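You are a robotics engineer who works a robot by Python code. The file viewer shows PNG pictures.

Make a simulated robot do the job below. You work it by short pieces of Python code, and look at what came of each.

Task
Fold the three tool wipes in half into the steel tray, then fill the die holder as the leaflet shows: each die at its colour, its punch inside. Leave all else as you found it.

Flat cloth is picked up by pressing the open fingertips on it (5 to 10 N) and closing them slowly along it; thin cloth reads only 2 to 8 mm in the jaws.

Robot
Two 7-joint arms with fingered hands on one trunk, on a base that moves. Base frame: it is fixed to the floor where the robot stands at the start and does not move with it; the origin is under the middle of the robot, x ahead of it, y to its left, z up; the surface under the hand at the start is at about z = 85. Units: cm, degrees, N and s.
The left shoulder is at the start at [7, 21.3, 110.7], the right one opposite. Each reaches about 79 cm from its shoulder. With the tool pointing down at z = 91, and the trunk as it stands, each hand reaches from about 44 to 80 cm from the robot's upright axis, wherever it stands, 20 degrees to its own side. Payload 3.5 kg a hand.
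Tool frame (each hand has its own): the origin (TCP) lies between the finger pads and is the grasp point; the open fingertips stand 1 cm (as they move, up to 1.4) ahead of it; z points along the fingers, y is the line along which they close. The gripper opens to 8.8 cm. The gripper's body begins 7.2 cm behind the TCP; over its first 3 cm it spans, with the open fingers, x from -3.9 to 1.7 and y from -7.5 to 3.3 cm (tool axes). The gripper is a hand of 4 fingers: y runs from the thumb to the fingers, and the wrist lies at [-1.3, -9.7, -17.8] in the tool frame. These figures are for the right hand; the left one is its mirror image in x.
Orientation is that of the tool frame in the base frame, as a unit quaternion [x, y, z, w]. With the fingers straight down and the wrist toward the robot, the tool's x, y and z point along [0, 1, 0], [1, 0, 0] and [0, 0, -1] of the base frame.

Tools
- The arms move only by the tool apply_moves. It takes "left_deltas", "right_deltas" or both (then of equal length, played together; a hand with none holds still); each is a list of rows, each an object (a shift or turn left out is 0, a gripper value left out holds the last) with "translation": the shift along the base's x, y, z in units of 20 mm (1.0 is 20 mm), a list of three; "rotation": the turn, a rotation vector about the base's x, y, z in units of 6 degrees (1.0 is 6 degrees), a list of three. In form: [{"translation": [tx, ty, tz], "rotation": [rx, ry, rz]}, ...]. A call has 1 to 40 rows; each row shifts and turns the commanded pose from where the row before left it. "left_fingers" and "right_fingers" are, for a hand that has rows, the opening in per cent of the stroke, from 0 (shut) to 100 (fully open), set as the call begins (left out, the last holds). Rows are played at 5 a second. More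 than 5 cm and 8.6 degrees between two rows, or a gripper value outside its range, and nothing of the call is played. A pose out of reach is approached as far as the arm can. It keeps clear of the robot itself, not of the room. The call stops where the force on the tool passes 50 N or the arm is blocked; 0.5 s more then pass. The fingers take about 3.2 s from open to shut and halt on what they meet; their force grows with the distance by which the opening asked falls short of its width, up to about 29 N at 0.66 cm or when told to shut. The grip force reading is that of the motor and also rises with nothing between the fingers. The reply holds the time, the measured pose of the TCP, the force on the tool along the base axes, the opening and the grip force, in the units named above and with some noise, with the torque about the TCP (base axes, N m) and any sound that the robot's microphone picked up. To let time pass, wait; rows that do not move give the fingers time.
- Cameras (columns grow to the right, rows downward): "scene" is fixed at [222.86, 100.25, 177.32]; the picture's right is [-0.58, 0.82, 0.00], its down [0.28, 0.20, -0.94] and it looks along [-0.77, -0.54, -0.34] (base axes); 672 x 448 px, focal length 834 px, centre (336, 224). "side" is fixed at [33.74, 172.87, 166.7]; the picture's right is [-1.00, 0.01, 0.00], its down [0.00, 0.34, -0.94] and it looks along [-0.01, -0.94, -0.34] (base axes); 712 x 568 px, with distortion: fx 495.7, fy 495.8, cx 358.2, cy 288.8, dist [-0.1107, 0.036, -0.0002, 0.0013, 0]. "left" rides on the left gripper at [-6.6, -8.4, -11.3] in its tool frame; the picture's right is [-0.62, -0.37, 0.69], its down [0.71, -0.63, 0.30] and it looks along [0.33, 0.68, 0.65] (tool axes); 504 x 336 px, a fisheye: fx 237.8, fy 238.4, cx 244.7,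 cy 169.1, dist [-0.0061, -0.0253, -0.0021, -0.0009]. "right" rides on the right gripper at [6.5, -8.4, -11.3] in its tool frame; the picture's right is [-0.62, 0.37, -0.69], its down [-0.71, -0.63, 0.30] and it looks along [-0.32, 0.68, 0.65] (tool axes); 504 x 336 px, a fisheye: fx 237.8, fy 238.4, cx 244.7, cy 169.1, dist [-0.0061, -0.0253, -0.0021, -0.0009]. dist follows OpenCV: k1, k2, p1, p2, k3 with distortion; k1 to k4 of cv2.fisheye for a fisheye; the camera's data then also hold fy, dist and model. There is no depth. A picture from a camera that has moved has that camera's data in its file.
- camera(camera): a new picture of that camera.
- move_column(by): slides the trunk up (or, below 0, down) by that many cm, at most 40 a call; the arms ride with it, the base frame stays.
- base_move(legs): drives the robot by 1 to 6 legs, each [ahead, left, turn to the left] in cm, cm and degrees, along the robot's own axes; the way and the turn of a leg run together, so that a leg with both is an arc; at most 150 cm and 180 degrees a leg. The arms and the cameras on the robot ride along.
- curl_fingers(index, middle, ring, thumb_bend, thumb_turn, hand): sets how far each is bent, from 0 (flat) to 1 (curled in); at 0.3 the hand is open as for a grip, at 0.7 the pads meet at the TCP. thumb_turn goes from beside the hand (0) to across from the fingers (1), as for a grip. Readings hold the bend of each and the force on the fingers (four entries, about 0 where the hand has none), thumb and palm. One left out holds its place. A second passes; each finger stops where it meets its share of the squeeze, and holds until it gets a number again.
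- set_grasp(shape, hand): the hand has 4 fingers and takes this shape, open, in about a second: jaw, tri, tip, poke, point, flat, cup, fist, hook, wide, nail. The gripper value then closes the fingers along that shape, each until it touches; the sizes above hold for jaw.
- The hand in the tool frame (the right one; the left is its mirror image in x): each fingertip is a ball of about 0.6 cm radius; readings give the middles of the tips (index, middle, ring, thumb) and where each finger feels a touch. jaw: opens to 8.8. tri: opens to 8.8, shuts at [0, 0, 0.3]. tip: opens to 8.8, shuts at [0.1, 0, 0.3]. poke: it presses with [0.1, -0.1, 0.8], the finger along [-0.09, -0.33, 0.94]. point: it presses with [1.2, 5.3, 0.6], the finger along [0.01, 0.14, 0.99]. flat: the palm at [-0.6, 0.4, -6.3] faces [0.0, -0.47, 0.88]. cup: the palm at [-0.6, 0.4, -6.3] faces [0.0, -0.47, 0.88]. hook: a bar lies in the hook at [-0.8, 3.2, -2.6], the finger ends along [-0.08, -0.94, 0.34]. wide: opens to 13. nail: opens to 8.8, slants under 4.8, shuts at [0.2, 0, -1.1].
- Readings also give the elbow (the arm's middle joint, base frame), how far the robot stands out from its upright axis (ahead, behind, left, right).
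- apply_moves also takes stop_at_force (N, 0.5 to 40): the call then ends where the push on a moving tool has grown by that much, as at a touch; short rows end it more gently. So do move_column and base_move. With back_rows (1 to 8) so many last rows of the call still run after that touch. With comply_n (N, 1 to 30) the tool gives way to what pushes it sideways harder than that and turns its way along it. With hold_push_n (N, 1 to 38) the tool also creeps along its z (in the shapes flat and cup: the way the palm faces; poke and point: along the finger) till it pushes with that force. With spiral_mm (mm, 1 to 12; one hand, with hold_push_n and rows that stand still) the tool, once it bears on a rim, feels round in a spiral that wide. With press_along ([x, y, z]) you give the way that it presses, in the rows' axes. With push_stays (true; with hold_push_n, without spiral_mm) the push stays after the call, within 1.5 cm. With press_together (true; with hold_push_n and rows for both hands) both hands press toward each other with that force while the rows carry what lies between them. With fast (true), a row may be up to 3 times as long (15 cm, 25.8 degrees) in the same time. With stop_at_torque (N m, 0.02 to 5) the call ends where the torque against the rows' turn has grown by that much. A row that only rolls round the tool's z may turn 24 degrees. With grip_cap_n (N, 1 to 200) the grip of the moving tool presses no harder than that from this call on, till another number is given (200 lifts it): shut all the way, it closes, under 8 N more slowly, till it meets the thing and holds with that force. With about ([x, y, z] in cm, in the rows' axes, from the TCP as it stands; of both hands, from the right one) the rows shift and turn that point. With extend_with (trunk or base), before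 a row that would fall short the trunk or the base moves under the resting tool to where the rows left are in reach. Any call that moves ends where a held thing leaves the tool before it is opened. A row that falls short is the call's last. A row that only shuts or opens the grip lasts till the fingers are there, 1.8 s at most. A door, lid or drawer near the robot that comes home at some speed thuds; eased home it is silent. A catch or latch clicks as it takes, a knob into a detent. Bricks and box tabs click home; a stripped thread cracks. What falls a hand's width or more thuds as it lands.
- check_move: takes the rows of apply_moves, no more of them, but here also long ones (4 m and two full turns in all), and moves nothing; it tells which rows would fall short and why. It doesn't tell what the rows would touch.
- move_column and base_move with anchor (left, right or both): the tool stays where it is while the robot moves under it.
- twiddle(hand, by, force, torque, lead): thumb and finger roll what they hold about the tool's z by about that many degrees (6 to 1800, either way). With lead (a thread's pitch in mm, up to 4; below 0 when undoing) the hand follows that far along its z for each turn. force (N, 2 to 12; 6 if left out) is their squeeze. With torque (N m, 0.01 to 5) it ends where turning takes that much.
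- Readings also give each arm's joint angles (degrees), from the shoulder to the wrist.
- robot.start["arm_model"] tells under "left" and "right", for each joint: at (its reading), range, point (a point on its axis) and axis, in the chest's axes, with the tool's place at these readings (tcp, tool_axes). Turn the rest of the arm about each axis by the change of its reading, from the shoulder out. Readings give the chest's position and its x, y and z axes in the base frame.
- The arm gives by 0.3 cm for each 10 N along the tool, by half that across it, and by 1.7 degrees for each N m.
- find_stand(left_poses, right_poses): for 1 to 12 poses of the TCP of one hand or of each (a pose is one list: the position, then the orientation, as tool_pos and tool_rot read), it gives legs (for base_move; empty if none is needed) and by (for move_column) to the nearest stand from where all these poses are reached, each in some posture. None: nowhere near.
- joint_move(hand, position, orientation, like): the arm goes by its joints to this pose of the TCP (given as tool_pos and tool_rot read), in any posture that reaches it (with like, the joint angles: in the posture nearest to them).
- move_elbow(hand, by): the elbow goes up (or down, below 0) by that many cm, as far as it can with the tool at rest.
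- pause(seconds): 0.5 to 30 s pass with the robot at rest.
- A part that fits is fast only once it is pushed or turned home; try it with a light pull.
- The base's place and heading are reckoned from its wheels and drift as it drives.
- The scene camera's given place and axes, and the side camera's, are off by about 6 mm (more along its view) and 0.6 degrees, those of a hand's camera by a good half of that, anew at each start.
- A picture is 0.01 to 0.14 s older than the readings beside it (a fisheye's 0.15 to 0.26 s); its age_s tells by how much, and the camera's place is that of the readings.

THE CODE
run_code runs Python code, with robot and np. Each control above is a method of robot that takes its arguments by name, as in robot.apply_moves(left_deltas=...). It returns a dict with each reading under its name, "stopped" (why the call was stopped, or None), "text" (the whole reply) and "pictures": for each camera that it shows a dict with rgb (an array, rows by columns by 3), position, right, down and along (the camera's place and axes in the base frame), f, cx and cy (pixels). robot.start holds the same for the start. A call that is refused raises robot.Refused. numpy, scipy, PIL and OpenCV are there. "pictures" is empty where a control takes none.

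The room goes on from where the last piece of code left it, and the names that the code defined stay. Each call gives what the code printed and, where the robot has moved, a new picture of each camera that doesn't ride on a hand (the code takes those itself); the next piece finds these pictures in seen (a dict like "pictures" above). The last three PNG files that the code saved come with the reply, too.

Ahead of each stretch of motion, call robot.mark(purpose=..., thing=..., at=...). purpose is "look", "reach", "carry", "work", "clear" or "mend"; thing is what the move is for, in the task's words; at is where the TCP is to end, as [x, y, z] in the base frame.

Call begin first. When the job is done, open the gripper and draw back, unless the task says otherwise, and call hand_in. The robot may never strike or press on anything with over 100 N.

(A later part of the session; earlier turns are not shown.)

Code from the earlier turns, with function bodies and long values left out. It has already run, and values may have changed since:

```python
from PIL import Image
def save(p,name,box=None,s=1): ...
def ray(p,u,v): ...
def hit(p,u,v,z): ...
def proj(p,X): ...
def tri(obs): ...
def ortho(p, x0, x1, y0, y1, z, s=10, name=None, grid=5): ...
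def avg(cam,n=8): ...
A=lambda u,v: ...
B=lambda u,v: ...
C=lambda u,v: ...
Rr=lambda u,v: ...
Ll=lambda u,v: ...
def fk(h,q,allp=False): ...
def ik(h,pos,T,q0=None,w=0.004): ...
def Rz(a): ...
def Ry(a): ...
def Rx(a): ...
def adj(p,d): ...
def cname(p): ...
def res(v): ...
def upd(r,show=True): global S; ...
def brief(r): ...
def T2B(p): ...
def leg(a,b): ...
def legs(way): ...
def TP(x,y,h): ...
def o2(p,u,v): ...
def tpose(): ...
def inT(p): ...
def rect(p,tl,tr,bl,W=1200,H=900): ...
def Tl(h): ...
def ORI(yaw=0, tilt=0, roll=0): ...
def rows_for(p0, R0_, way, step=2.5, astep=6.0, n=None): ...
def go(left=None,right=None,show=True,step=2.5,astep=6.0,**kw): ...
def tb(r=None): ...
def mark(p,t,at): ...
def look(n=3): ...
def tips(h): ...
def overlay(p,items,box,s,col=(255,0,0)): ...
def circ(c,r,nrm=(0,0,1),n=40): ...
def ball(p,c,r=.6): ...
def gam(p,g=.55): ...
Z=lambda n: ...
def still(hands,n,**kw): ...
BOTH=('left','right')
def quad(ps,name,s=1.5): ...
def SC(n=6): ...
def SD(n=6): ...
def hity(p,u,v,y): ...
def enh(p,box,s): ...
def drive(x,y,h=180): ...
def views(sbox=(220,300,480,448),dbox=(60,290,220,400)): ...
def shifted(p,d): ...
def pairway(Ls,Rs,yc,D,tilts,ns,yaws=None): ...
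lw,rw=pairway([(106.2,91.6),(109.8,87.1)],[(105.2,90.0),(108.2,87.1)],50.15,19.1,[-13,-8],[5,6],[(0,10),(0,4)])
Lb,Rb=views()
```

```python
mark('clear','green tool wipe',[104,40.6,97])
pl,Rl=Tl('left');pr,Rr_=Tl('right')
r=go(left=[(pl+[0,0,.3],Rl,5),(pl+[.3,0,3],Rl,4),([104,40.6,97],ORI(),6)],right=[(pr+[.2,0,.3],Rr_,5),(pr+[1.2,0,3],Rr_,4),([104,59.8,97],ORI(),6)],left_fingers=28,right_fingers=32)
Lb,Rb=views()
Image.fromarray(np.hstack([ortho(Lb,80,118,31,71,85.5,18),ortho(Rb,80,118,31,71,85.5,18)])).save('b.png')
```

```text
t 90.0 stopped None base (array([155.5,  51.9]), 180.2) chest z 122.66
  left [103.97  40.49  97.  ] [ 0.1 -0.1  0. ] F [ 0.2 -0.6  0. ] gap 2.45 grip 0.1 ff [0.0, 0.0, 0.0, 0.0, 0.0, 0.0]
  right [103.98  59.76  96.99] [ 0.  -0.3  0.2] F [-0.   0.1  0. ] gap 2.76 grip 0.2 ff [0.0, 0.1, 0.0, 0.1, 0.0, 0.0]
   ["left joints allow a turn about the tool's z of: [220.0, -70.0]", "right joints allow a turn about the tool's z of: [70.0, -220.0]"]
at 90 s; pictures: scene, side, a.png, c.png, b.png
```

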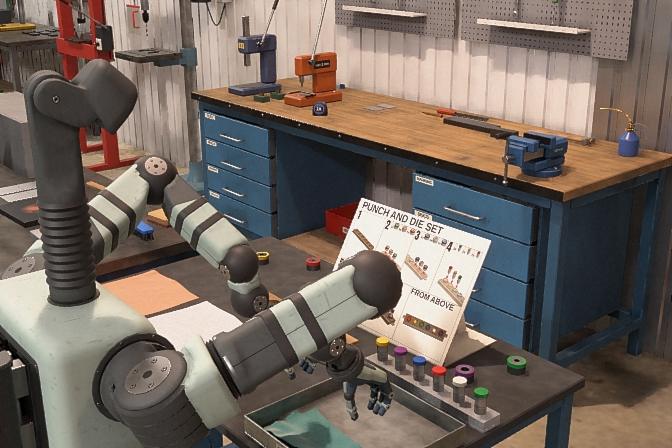

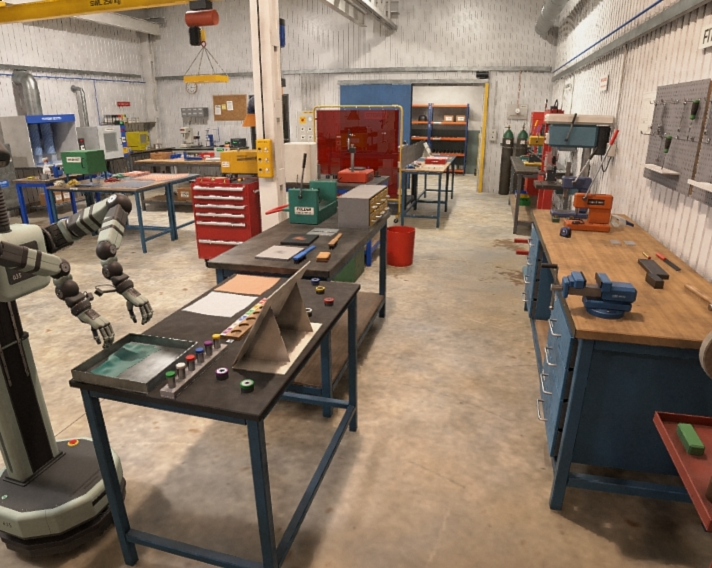

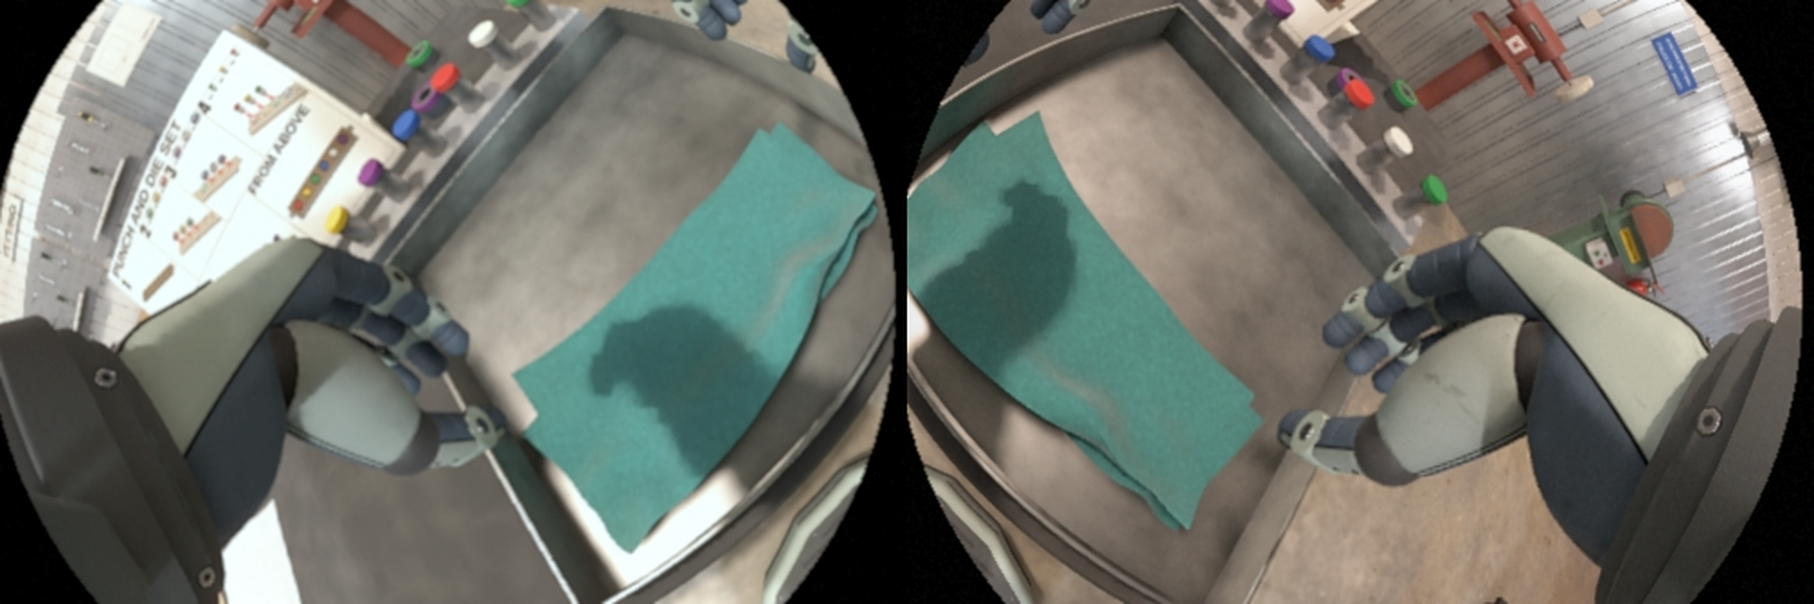

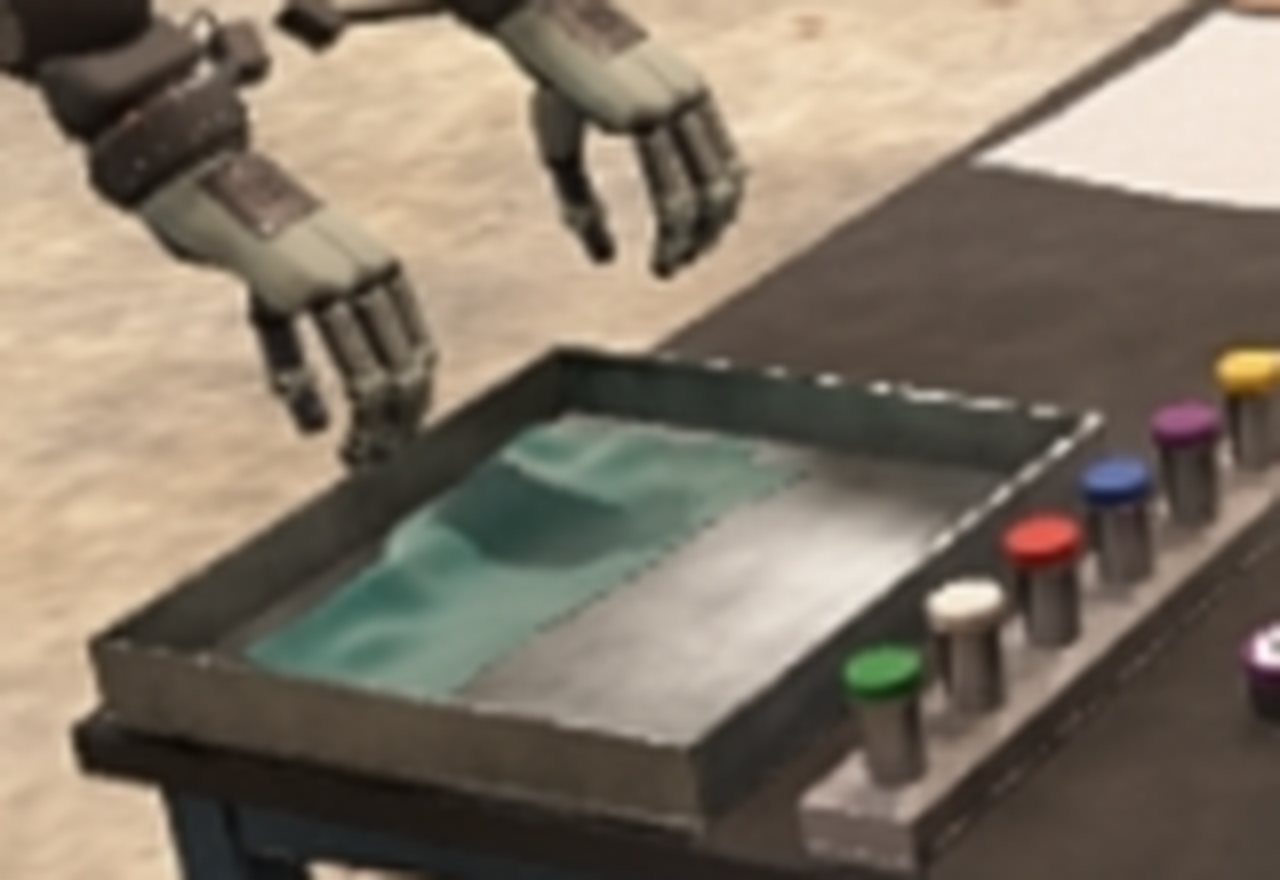

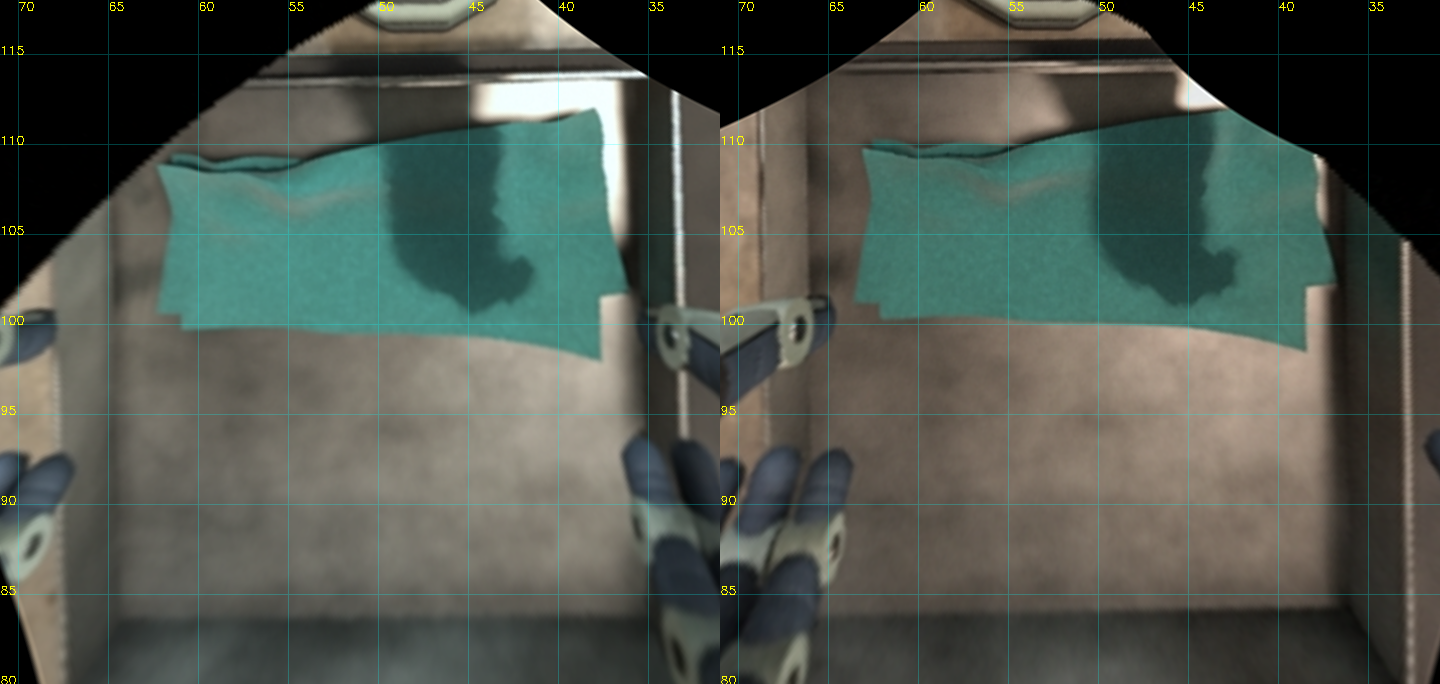

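```python
mark('work','green tool wipe',[101.2,40.8,86.3])
r=go(left=[([104.5,40.7,87.4],ORI(),6)],right=[([103.3,59.7,87.4],ORI(),6)],left_fingers=14,right_fingers=14)
r=still(BOTH,6,hold_push_n=2.5)
La,Ra=look(2)
pl,Rl=Tl('left');pr,Rr_=Tl('right')
r=go(left=[(pl+[-3.2,0.3,0],Rl,9)],right=[(pr+[-2.4,0,0],Rr_,9)],hold_push_n=2.5)
Lb,Rb=look(2)
quad([(gam(La,.8),gam(Ra,.8)),(gam(Lb,.8),gam(Rb,.8))],'a.png',1.5)
Image.fromarray(np.hstack([ortho(Lb,80,118,31,71,85.5,18),ortho(Rb,80,118,31,71,85.5,18)])).save('b.png')
```

```text
t 91.7 stopped None base (array([155.5,  51.9]), 180.2) chest z 122.67
  left [104.49  40.7   87.39] [-0.1 -0.1  0. ] F [-0.1 -0.2  0.2] gap 1.32 grip 0.0 ff [0.0, 0.0, 0.1, 0.1, 0.1, 0.0]
  right [103.28  59.65  87.32] [0.2 0.  0. ] F [ 0.1 -0.2  0.1] gap 1.32 grip 0.0 ff [0.0, 0.1, 0.0, 0.0, 0.1, 0.0]
   ["left joints allow a turn about the tool's z of: [230.0, -60.0]", "right joints allow a turn about the tool's z of: [70.0, -260.0]"]
t 93.3 stopped None base (array([155.5,  51.9]), 180.2) chest z 122.66
  left [104.48  40.71  86.81] [-0.2 -0.1 -0.1] F [-0.2 -0.1  0. ] gap 1.32 grip 0.1 ff [0.0, 0.0, 0.1, 0.0, 0.0, 0.1]
  right [103.29  59.73  86.77] [0.2 0.  0. ] F [0.1 0.  0.1] gap 1.32 grip 0.1 ff [0.0, 0.1, 0.0, 0.0, 0.0, 0.0]
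   ['left_mean force: [-0.24, -0.11, -0.03]', 'right_mean force: [0.05, 0.0, 0.07]', "left joints allow a turn about the tool's z of: [240.0, -60.0]", "right joints allow a turn about the tool's z of: [70.0, -180.0]"]
t 95.6 stopped None base (array([155.5,  51.9]), 180.2) chest z 122.67
  left [101.39  41.02  86.5 ] [-0.2 -0.  -0.1] F [ 0.4 -0.1  2. ] gap 1.37 grip 0.0 ff [0.1, 0.0, 0.1, 0.0, 0.1, 0.1]
  right [100.91  59.72  86.43] [ 0.1 -0.1  0. ] F [ 0.6 -0.6  3.1] gap 1.08 grip 0.1 ff [0.1, 0.0, 0.0, 0.1, 0.0, 0.1]
   ["left joints allow a turn about the tool's z of: [140.0, -60.0]", "right joints allow a turn about the tool's z of: [60.0, -140.0]"]
at 96 s; pictures: scene, side, a.png, b.png
```

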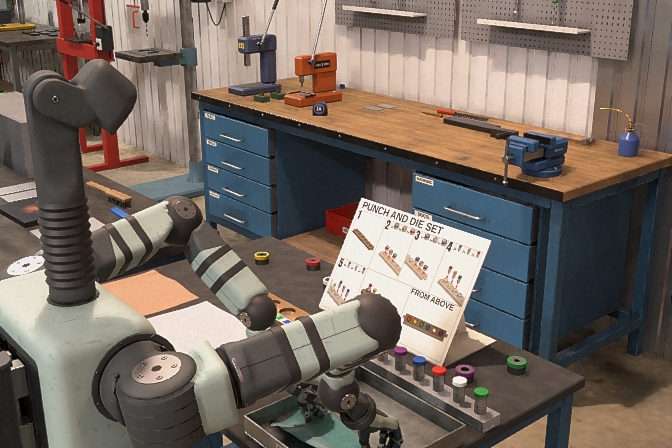

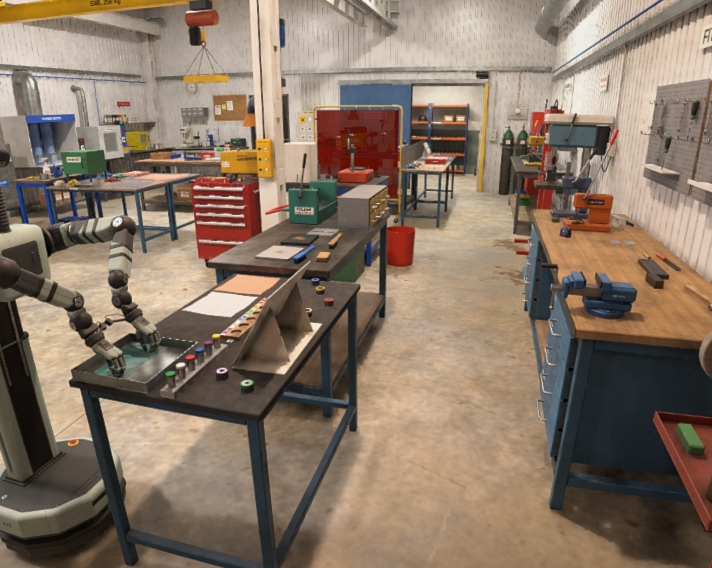

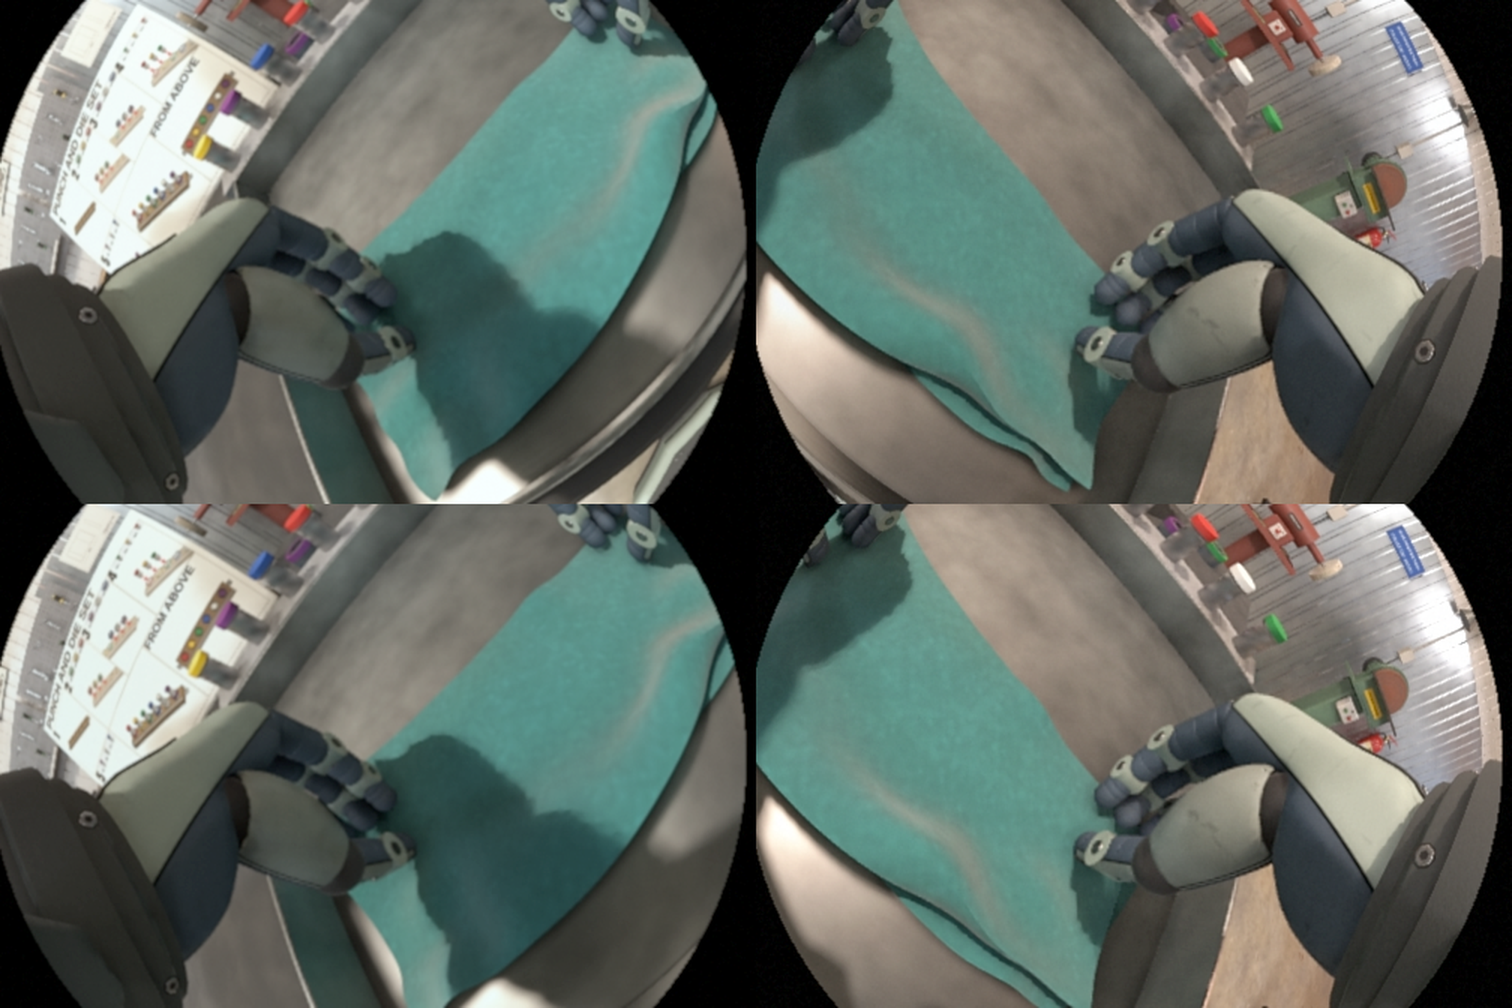

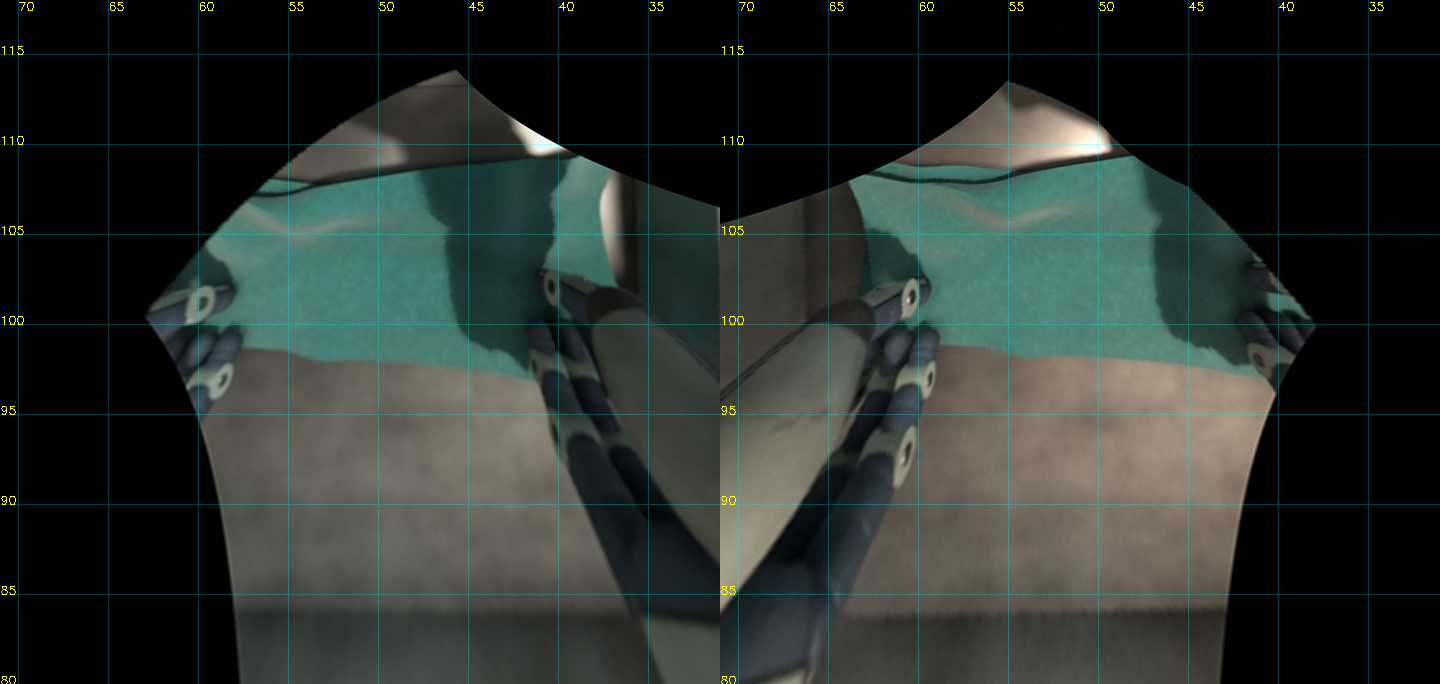

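```python
mark('mend','green tool wipe',[102.9,42.5,86.5])
pl,Rl=Tl('left');pr,Rr_=Tl('right')
r=go(left=[(pl+[1.6,1.5,0],Rl,6)],right=[(pr+[2.0,1.5,0],Rr_,6)],hold_push_n=2.5)
pl,Rl=Tl('left');pr,Rr_=Tl('right')
r=go(left=[(pl+[0,0,3],Rl,3),([100,41.3,91],ORI(-12,-12),7)],right=[(pr+[0,0,3],Rr_,3),([102.5,61.5,98],ORI(),7)],left_fingers=60,right_fingers=60)
Lb,Rb=look(4)
quad([(gam(Lb,.8),gam(Rb,.8))],'a.png',1.8)
Image.fromarray(np.hstack([ortho(Lb,90,118,31,51,85.5,36,grid=1),ortho(Rb,90,118,31,71,85.5,36)[::2,::2].repeat(1,0).tolist() and np.pad(ortho(Rb,90,118,31,71,85.5,18),((0,504),(0,0),(0,0)))])).save('b.png')
```

```text
t 97.4 stopped None base (array([155.5,  51.9]), 180.2) chest z 122.67
  left [102.91  42.47  86.53] [-0.2  0.1  0. ] F [-0.5 -1.   4.7] gap 1.15 grip 0.1 ff [0.0, 0.0, 0.0, 0.1, 0.0, 0.1]
  right [102.95  61.21  86.41] [0.1 0.1 0. ] F [-0.6 -0.5  4.3] gap 0.96 grip 0.0 ff [0.1, 0.1, 0.0, 0.1, 0.0, 0.0]
   ["left joints allow a turn about the tool's z of: [160.0, -60.0]", "right joints allow a turn about the tool's z of: [60.0, -170.0]"]
t 100.0 stopped None base (array([155.5,  51.9]), 180.2) chest z 122.53
  left [99.99 41.31 90.87] [  1.5  11.8 -12. ] F [-0.2 -0.1  0. ] gap 5.28 grip 0.0 ff [0.1, 0.1, 0.1, 0.0, 0.0, 0.1]
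  right [102.48  61.56  97.91] [0.2 0.  0. ] F [ 0.3  0.2 -0.3] gap 5.16 grip 0.1 ff [0.0, 0.0, 0.1, 0.1, 0.1, 0.1]
   ["left joints allow a turn about the tool's z of: [210.0, -50.0]", "right joints allow a turn about the tool's z of: [80.0, -230.0]"]
at 100 s; pictures: scene, side, a.png, b.png
```

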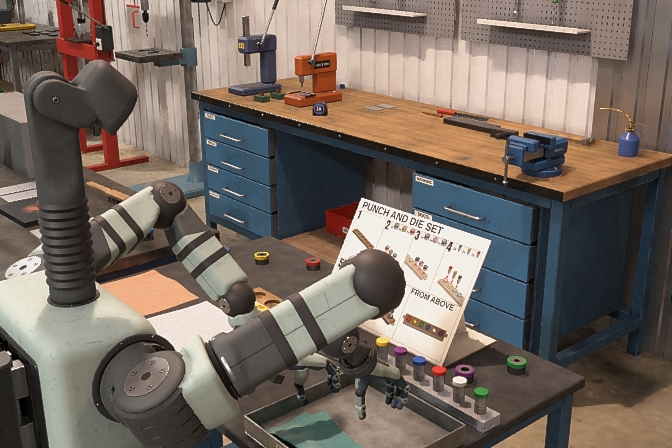

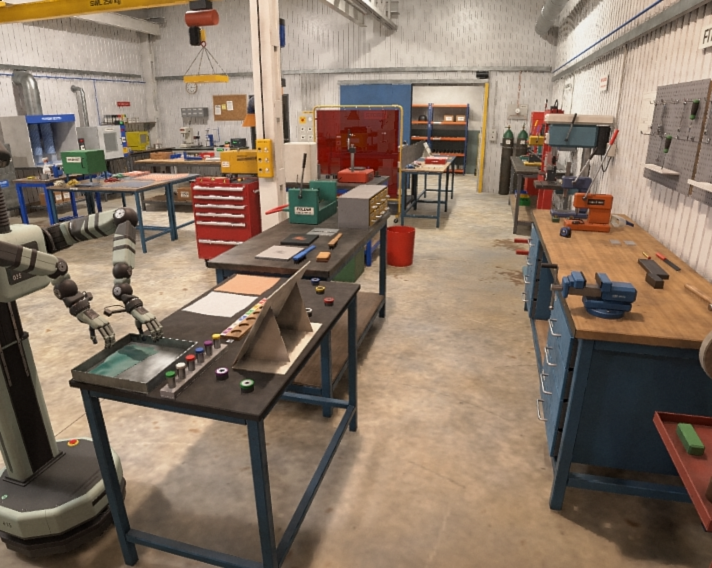

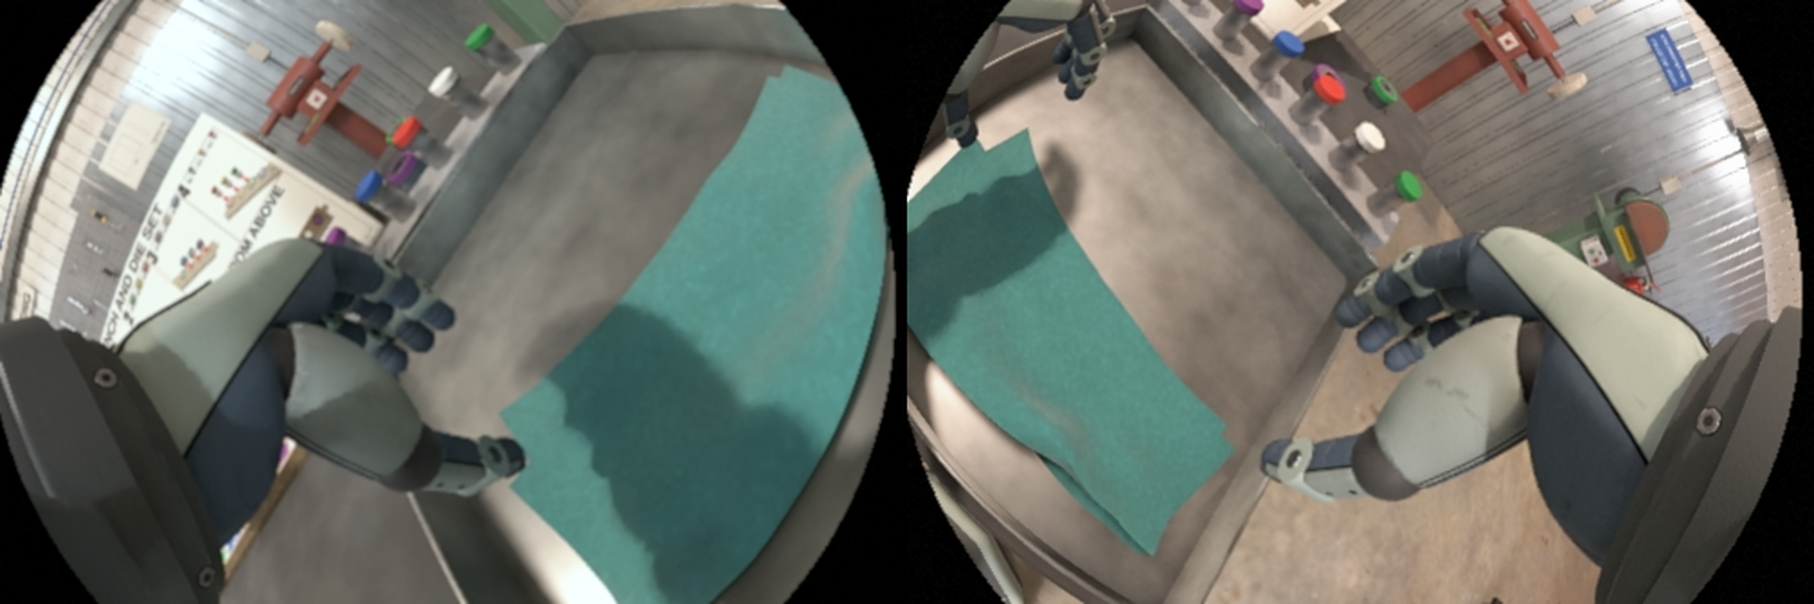

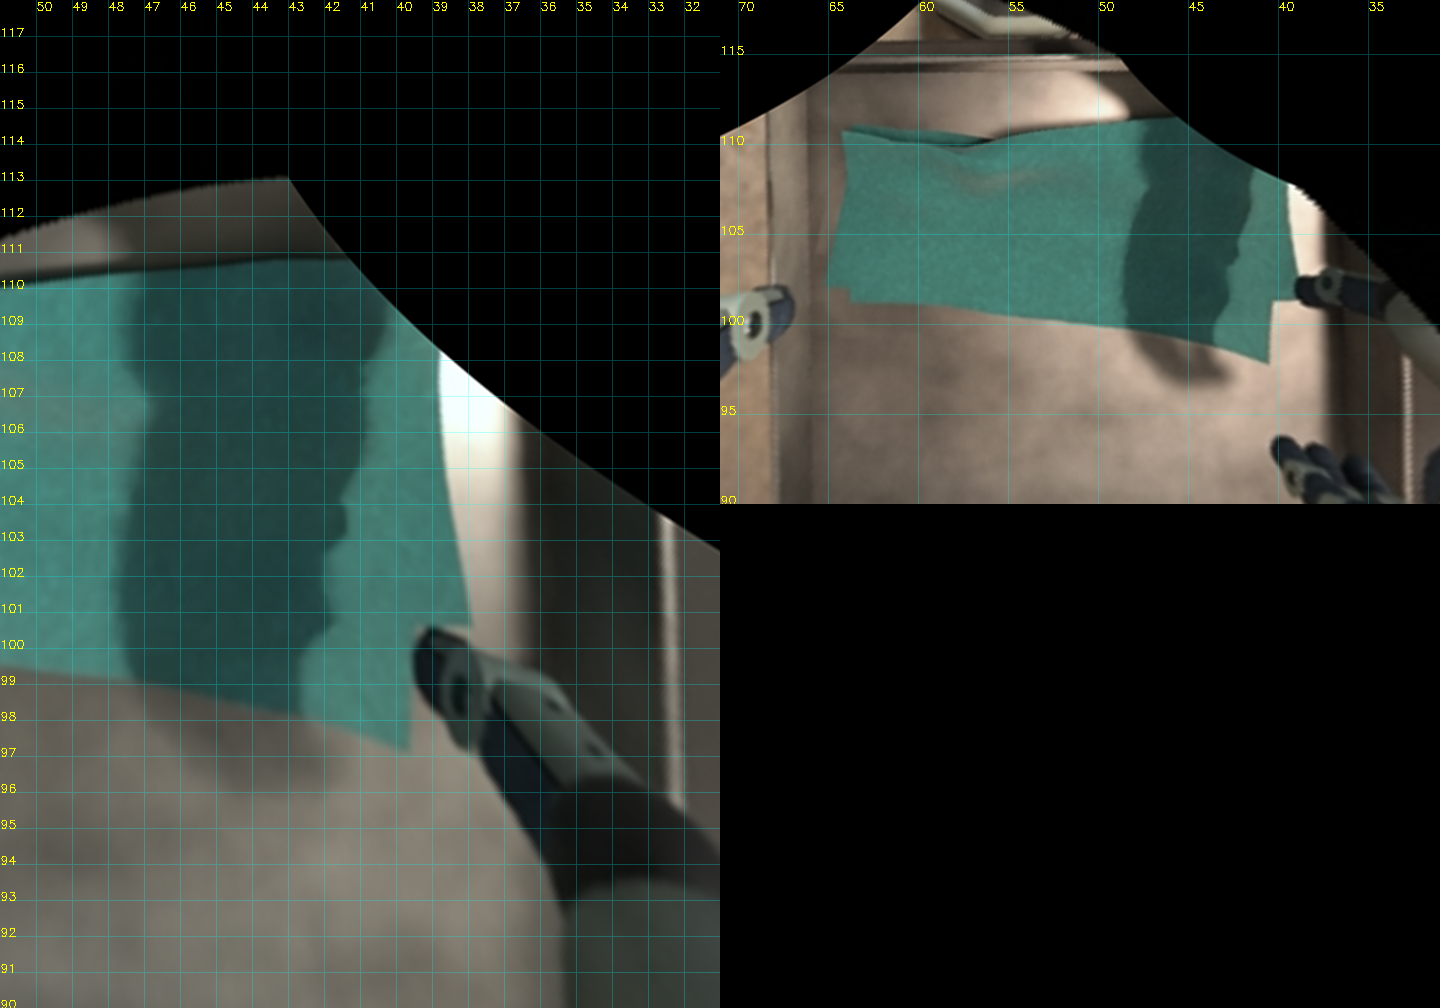

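```python
mark('mend','green tool wipe',[99.9,39.7,86.2])
Rq=ORI(-30,0)
pq=np.array([101.6,38.55,86.4])-Rq@np.array([0.03,-2.05,0.3]);print(pq)
r=go(left=[(pq+[0,0,1.8],Rq,5),(pq,Rq,2)],left_fingers=33)
r=still(['left'],7,hold_push_n=2.5)
print(tips('left').round(2))
La=inT(avg('left',3));Ra=inT(avg('right',3))
quad([(gam(La,.8),gam(Ra,.8))],'a.png',1.8)
Image.fromarray(np.hstack([ortho(La,92,114,33,51,85.5,36,grid=1),ortho(Ra,92,114,33,51,85.5,36,grid=1)])).save('b.png')
```

```text
[99.83964792 39.60098076 86.7       ]
t 101.7 stopped None base (array([155.5,  51.9]), 180.2) chest z 122.57
  left [99.83 39.61 86.66] [ -0.2   0.1 -29.8] F [-0.2 -0.1  0. ] gap 2.9 grip 0.1 ff [0.0, 0.0, 0.1, 0.1, 0.1, 0.1]
  right [102.46  61.58  97.87] [ 0.2  0.  -0.1] F [-0.  -0.2 -0.2] gap 5.16 grip 0.1 ff [0.0, 0.0, 0.1, 0.0, 0.0, 0.0]
   ["left joints allow a turn about the tool's z of: [100.0, -70.0]"]
t 103.3 stopped None base (array([155.5,  51.9]), 180.2) chest z 122.57
  left [99.8  39.61 86.5 ] [ -0.    0.2 -29.8] F [0.1 0.1 2.1] gap 2.9 grip 0.2 ff [0.1, 0.0, 0.0, 0.0, 0.0, 0.1]
  right [102.48  61.59  97.87] [ 0.2  0.  -0.1] F [ 0.1  0.  -0.1] gap 5.16 grip 0.0 ff [0.0, 0.0, 0.0, 0.0, 0.1, 0.0]
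   ['left_mean force: [-0.2, -0.33, 1.75]', 'right_mean force: [-0.05, -0.11, -0.14]', "left joints allow a turn about the tool's z of: [100.0, -70.0]"]
[[ 98.29  41.04  86.2 ]
 [ 97.6   39.83  86.23]
 [ 96.77  38.74  86.47]
 [101.67  38.54  86.28]]
at 103 s; pictures: scene, side, a.png, b.png
```

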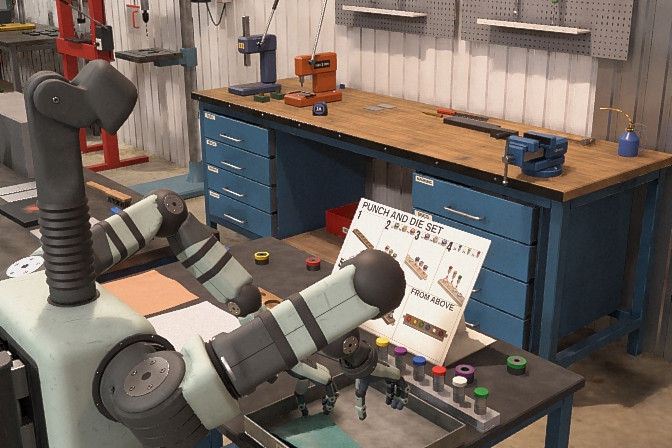

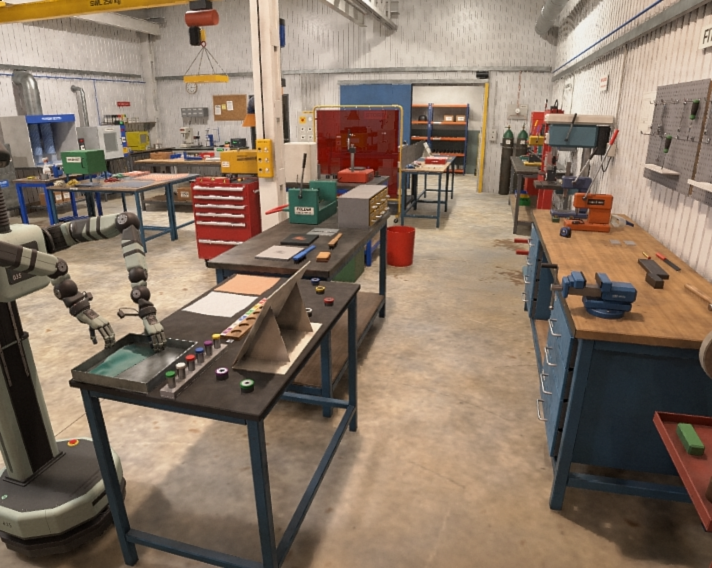

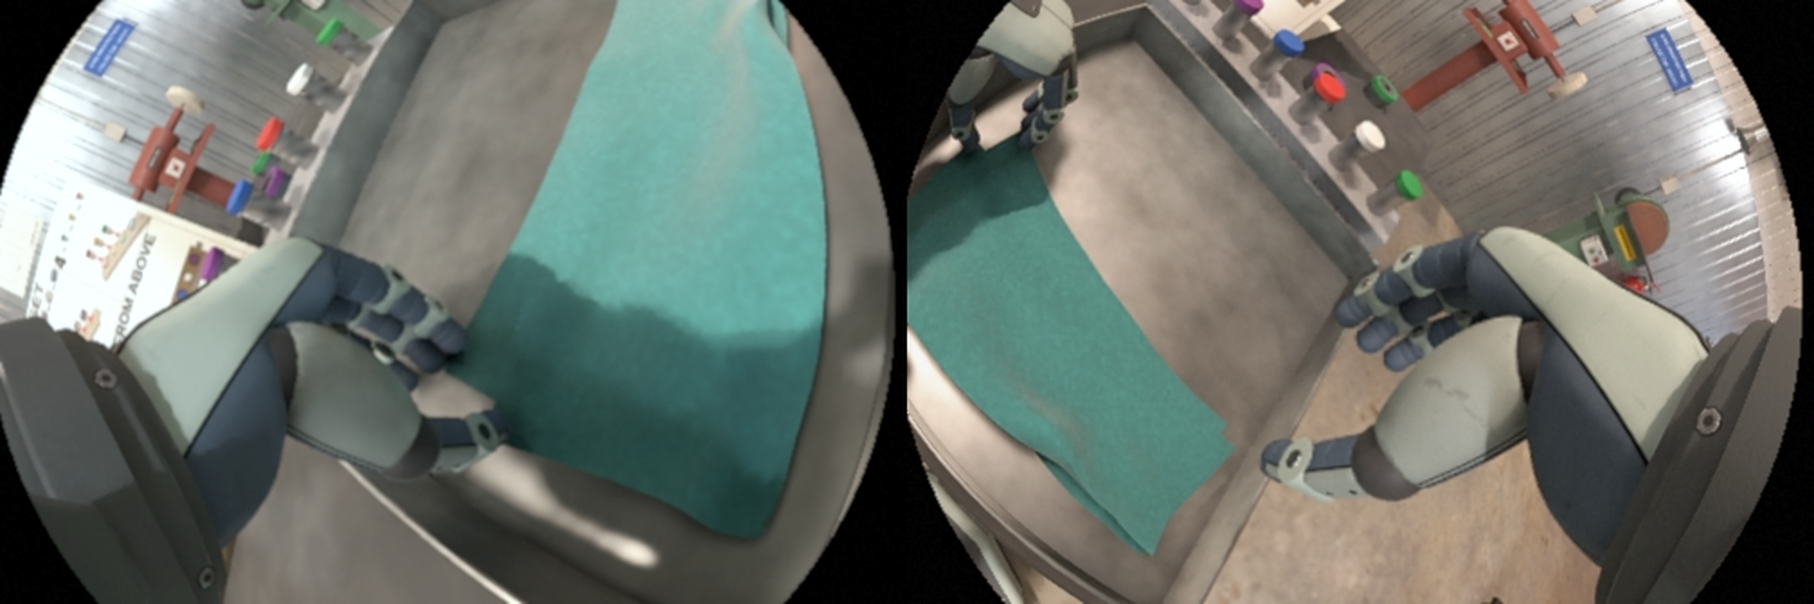

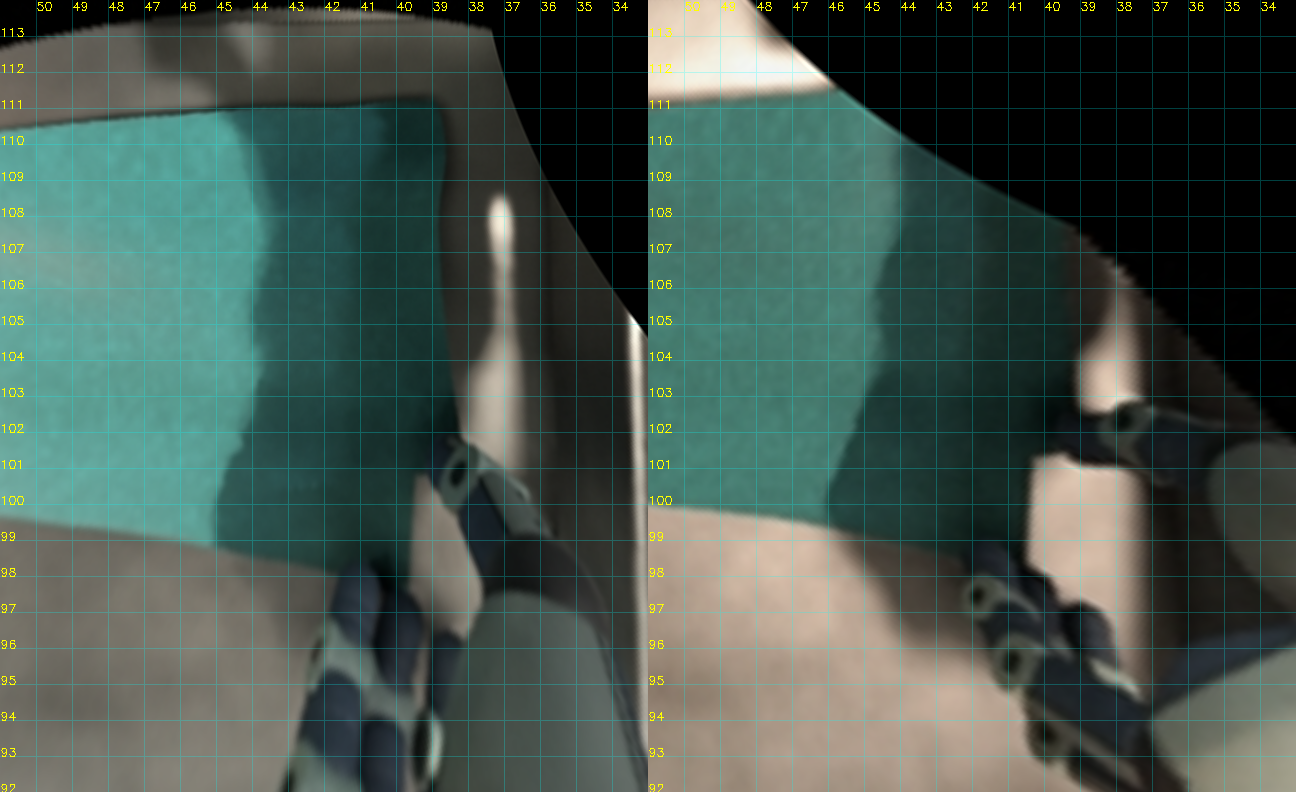

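```python
r=still(['left'],5,hold_push_n=2.5,left_fingers=9)
print(tips('left').round(2))
La=inT(avg('left',3));Ra=inT(avg('right',3))
quad([(gam(La,.7),gam(Ra,.7))],'a.png',1.8)
Image.fromarray(np.hstack([ortho(gam(La,.7),92,114,33,51,85.5,36,grid=1),ortho(gam(Ra,.7),92,114,33,51,85.5,36,grid=1)])).save('b.png')
```

```text
t 106.2 stopped None base (array([155.5,  51.9]), 180.2) chest z 122.57
  left [99.78 39.71 86.45] [ -0.    0.3 -29.8] F [-0.4 -0.4  3.7] gap 0.55 grip 0.9 ff [0.0, 0.0, 0.0, 0.1, 0.0, 0.1]
  right [102.49  61.59  97.89] [ 0.2  0.  -0.1] F [ 0.  -0.1 -0.2] gap 5.16 grip 0.1 ff [0.0, 0.0, 0.0, 0.0, 0.0, 0.0]
   ['left_mean force: [-0.59, -0.26, 3.45]', 'right_mean force: [-0.09, -0.11, -0.13]', "left joints allow a turn about the tool's z of: [100.0, -70.0]"]
[[ 99.46  40.5   86.14]
 [ 98.81  39.23  86.14]
 [ 98.34  37.85  86.43]
 [100.37  39.36  86.4 ]]
at 106 s; pictures: scene, side, a.png, b.png
```

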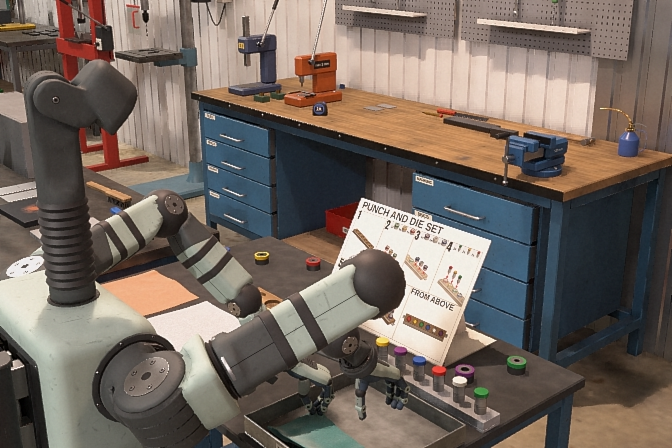

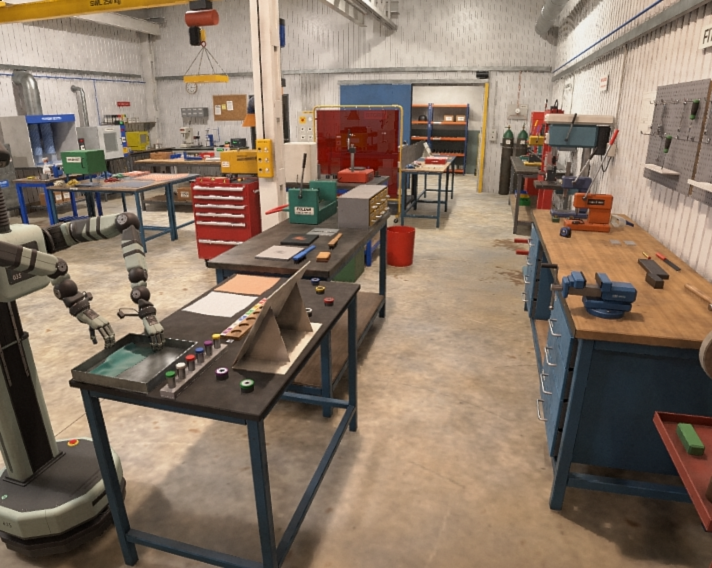

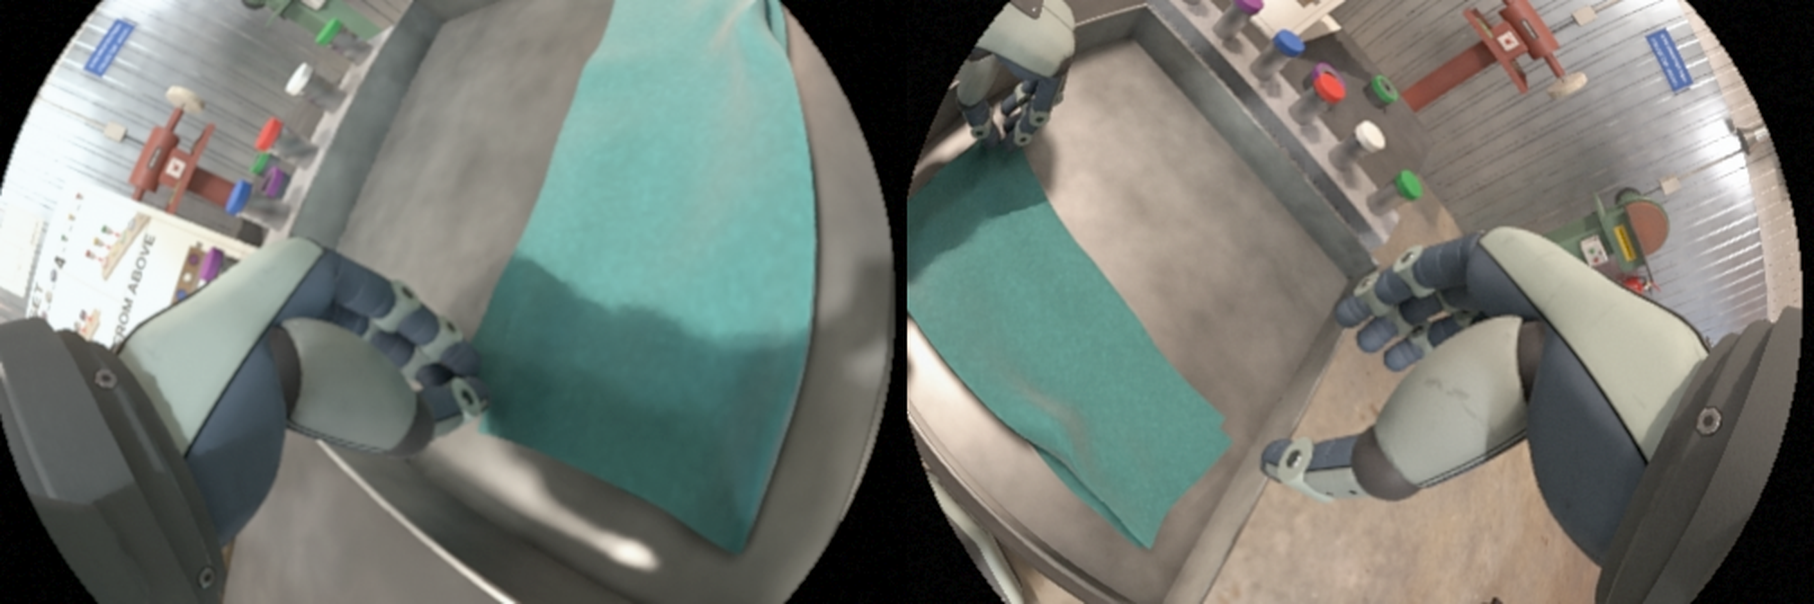

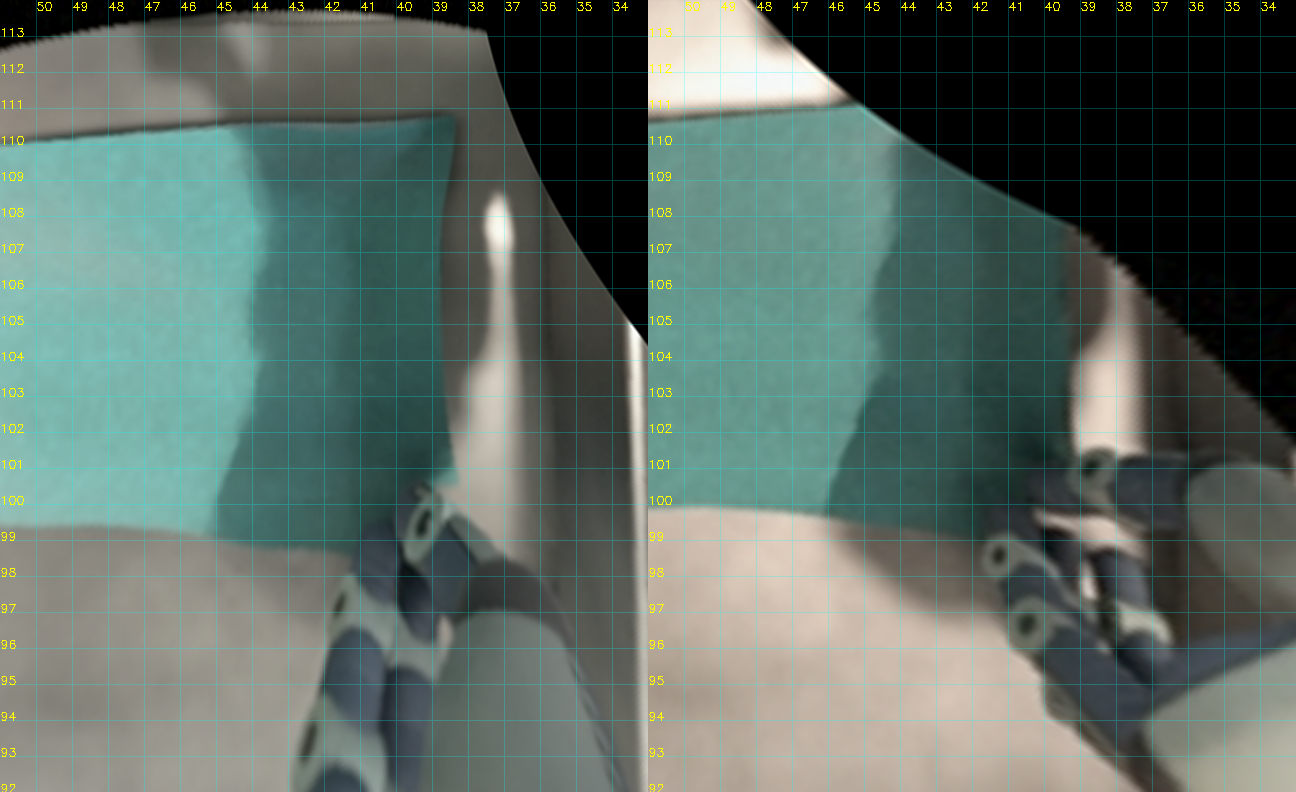

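```python
mark('clear','green tool wipe',[103,42.3,98])
pl,Rl=Tl('left')
r=go(left=[(pl+[0,0,1.2],Rl,2),(pl+[0,0,3],Rl,2),([102.5,42.3,98],ORI(),6)],left_fingers=60)
Lb,Rb=look(4)
quad([(gam(Lb,.8),gam(Rb,.8))],'a.png',1.8)
Image.fromarray(np.hstack([ortho(Lb,80,118,31,71,85.6,18),ortho(Rb,80,118,31,71,85.6,18)])).save('b.png')
s=avg('side',6);save(s,'c.png',(60,310,220,400),8)
```

```text
t 108.8 stopped None base (array([155.5,  51.9]), 180.2) chest z 122.57
  left [102.5   42.25  97.93] [ 0.1 -0.5  0. ] F [-0.2 -0.3  0.1] gap 5.33 grip 0.0 ff [0.0, 0.1, 0.0, 0.0, 0.0, 0.0]
  right [102.46  61.6   97.87] [ 0.1 -0.1 -0.1] F [ 0.1 -0.6  0. ] gap 5.16 grip 0.0 ff [0.0, 0.1, 0.1, 0.0, 0.0, 0.1]
   ["left joints allow a turn about the tool's z of: [250.0, -70.0]"]
at 109 s; pictures: scene, side, a.png, b.png, c.png
```

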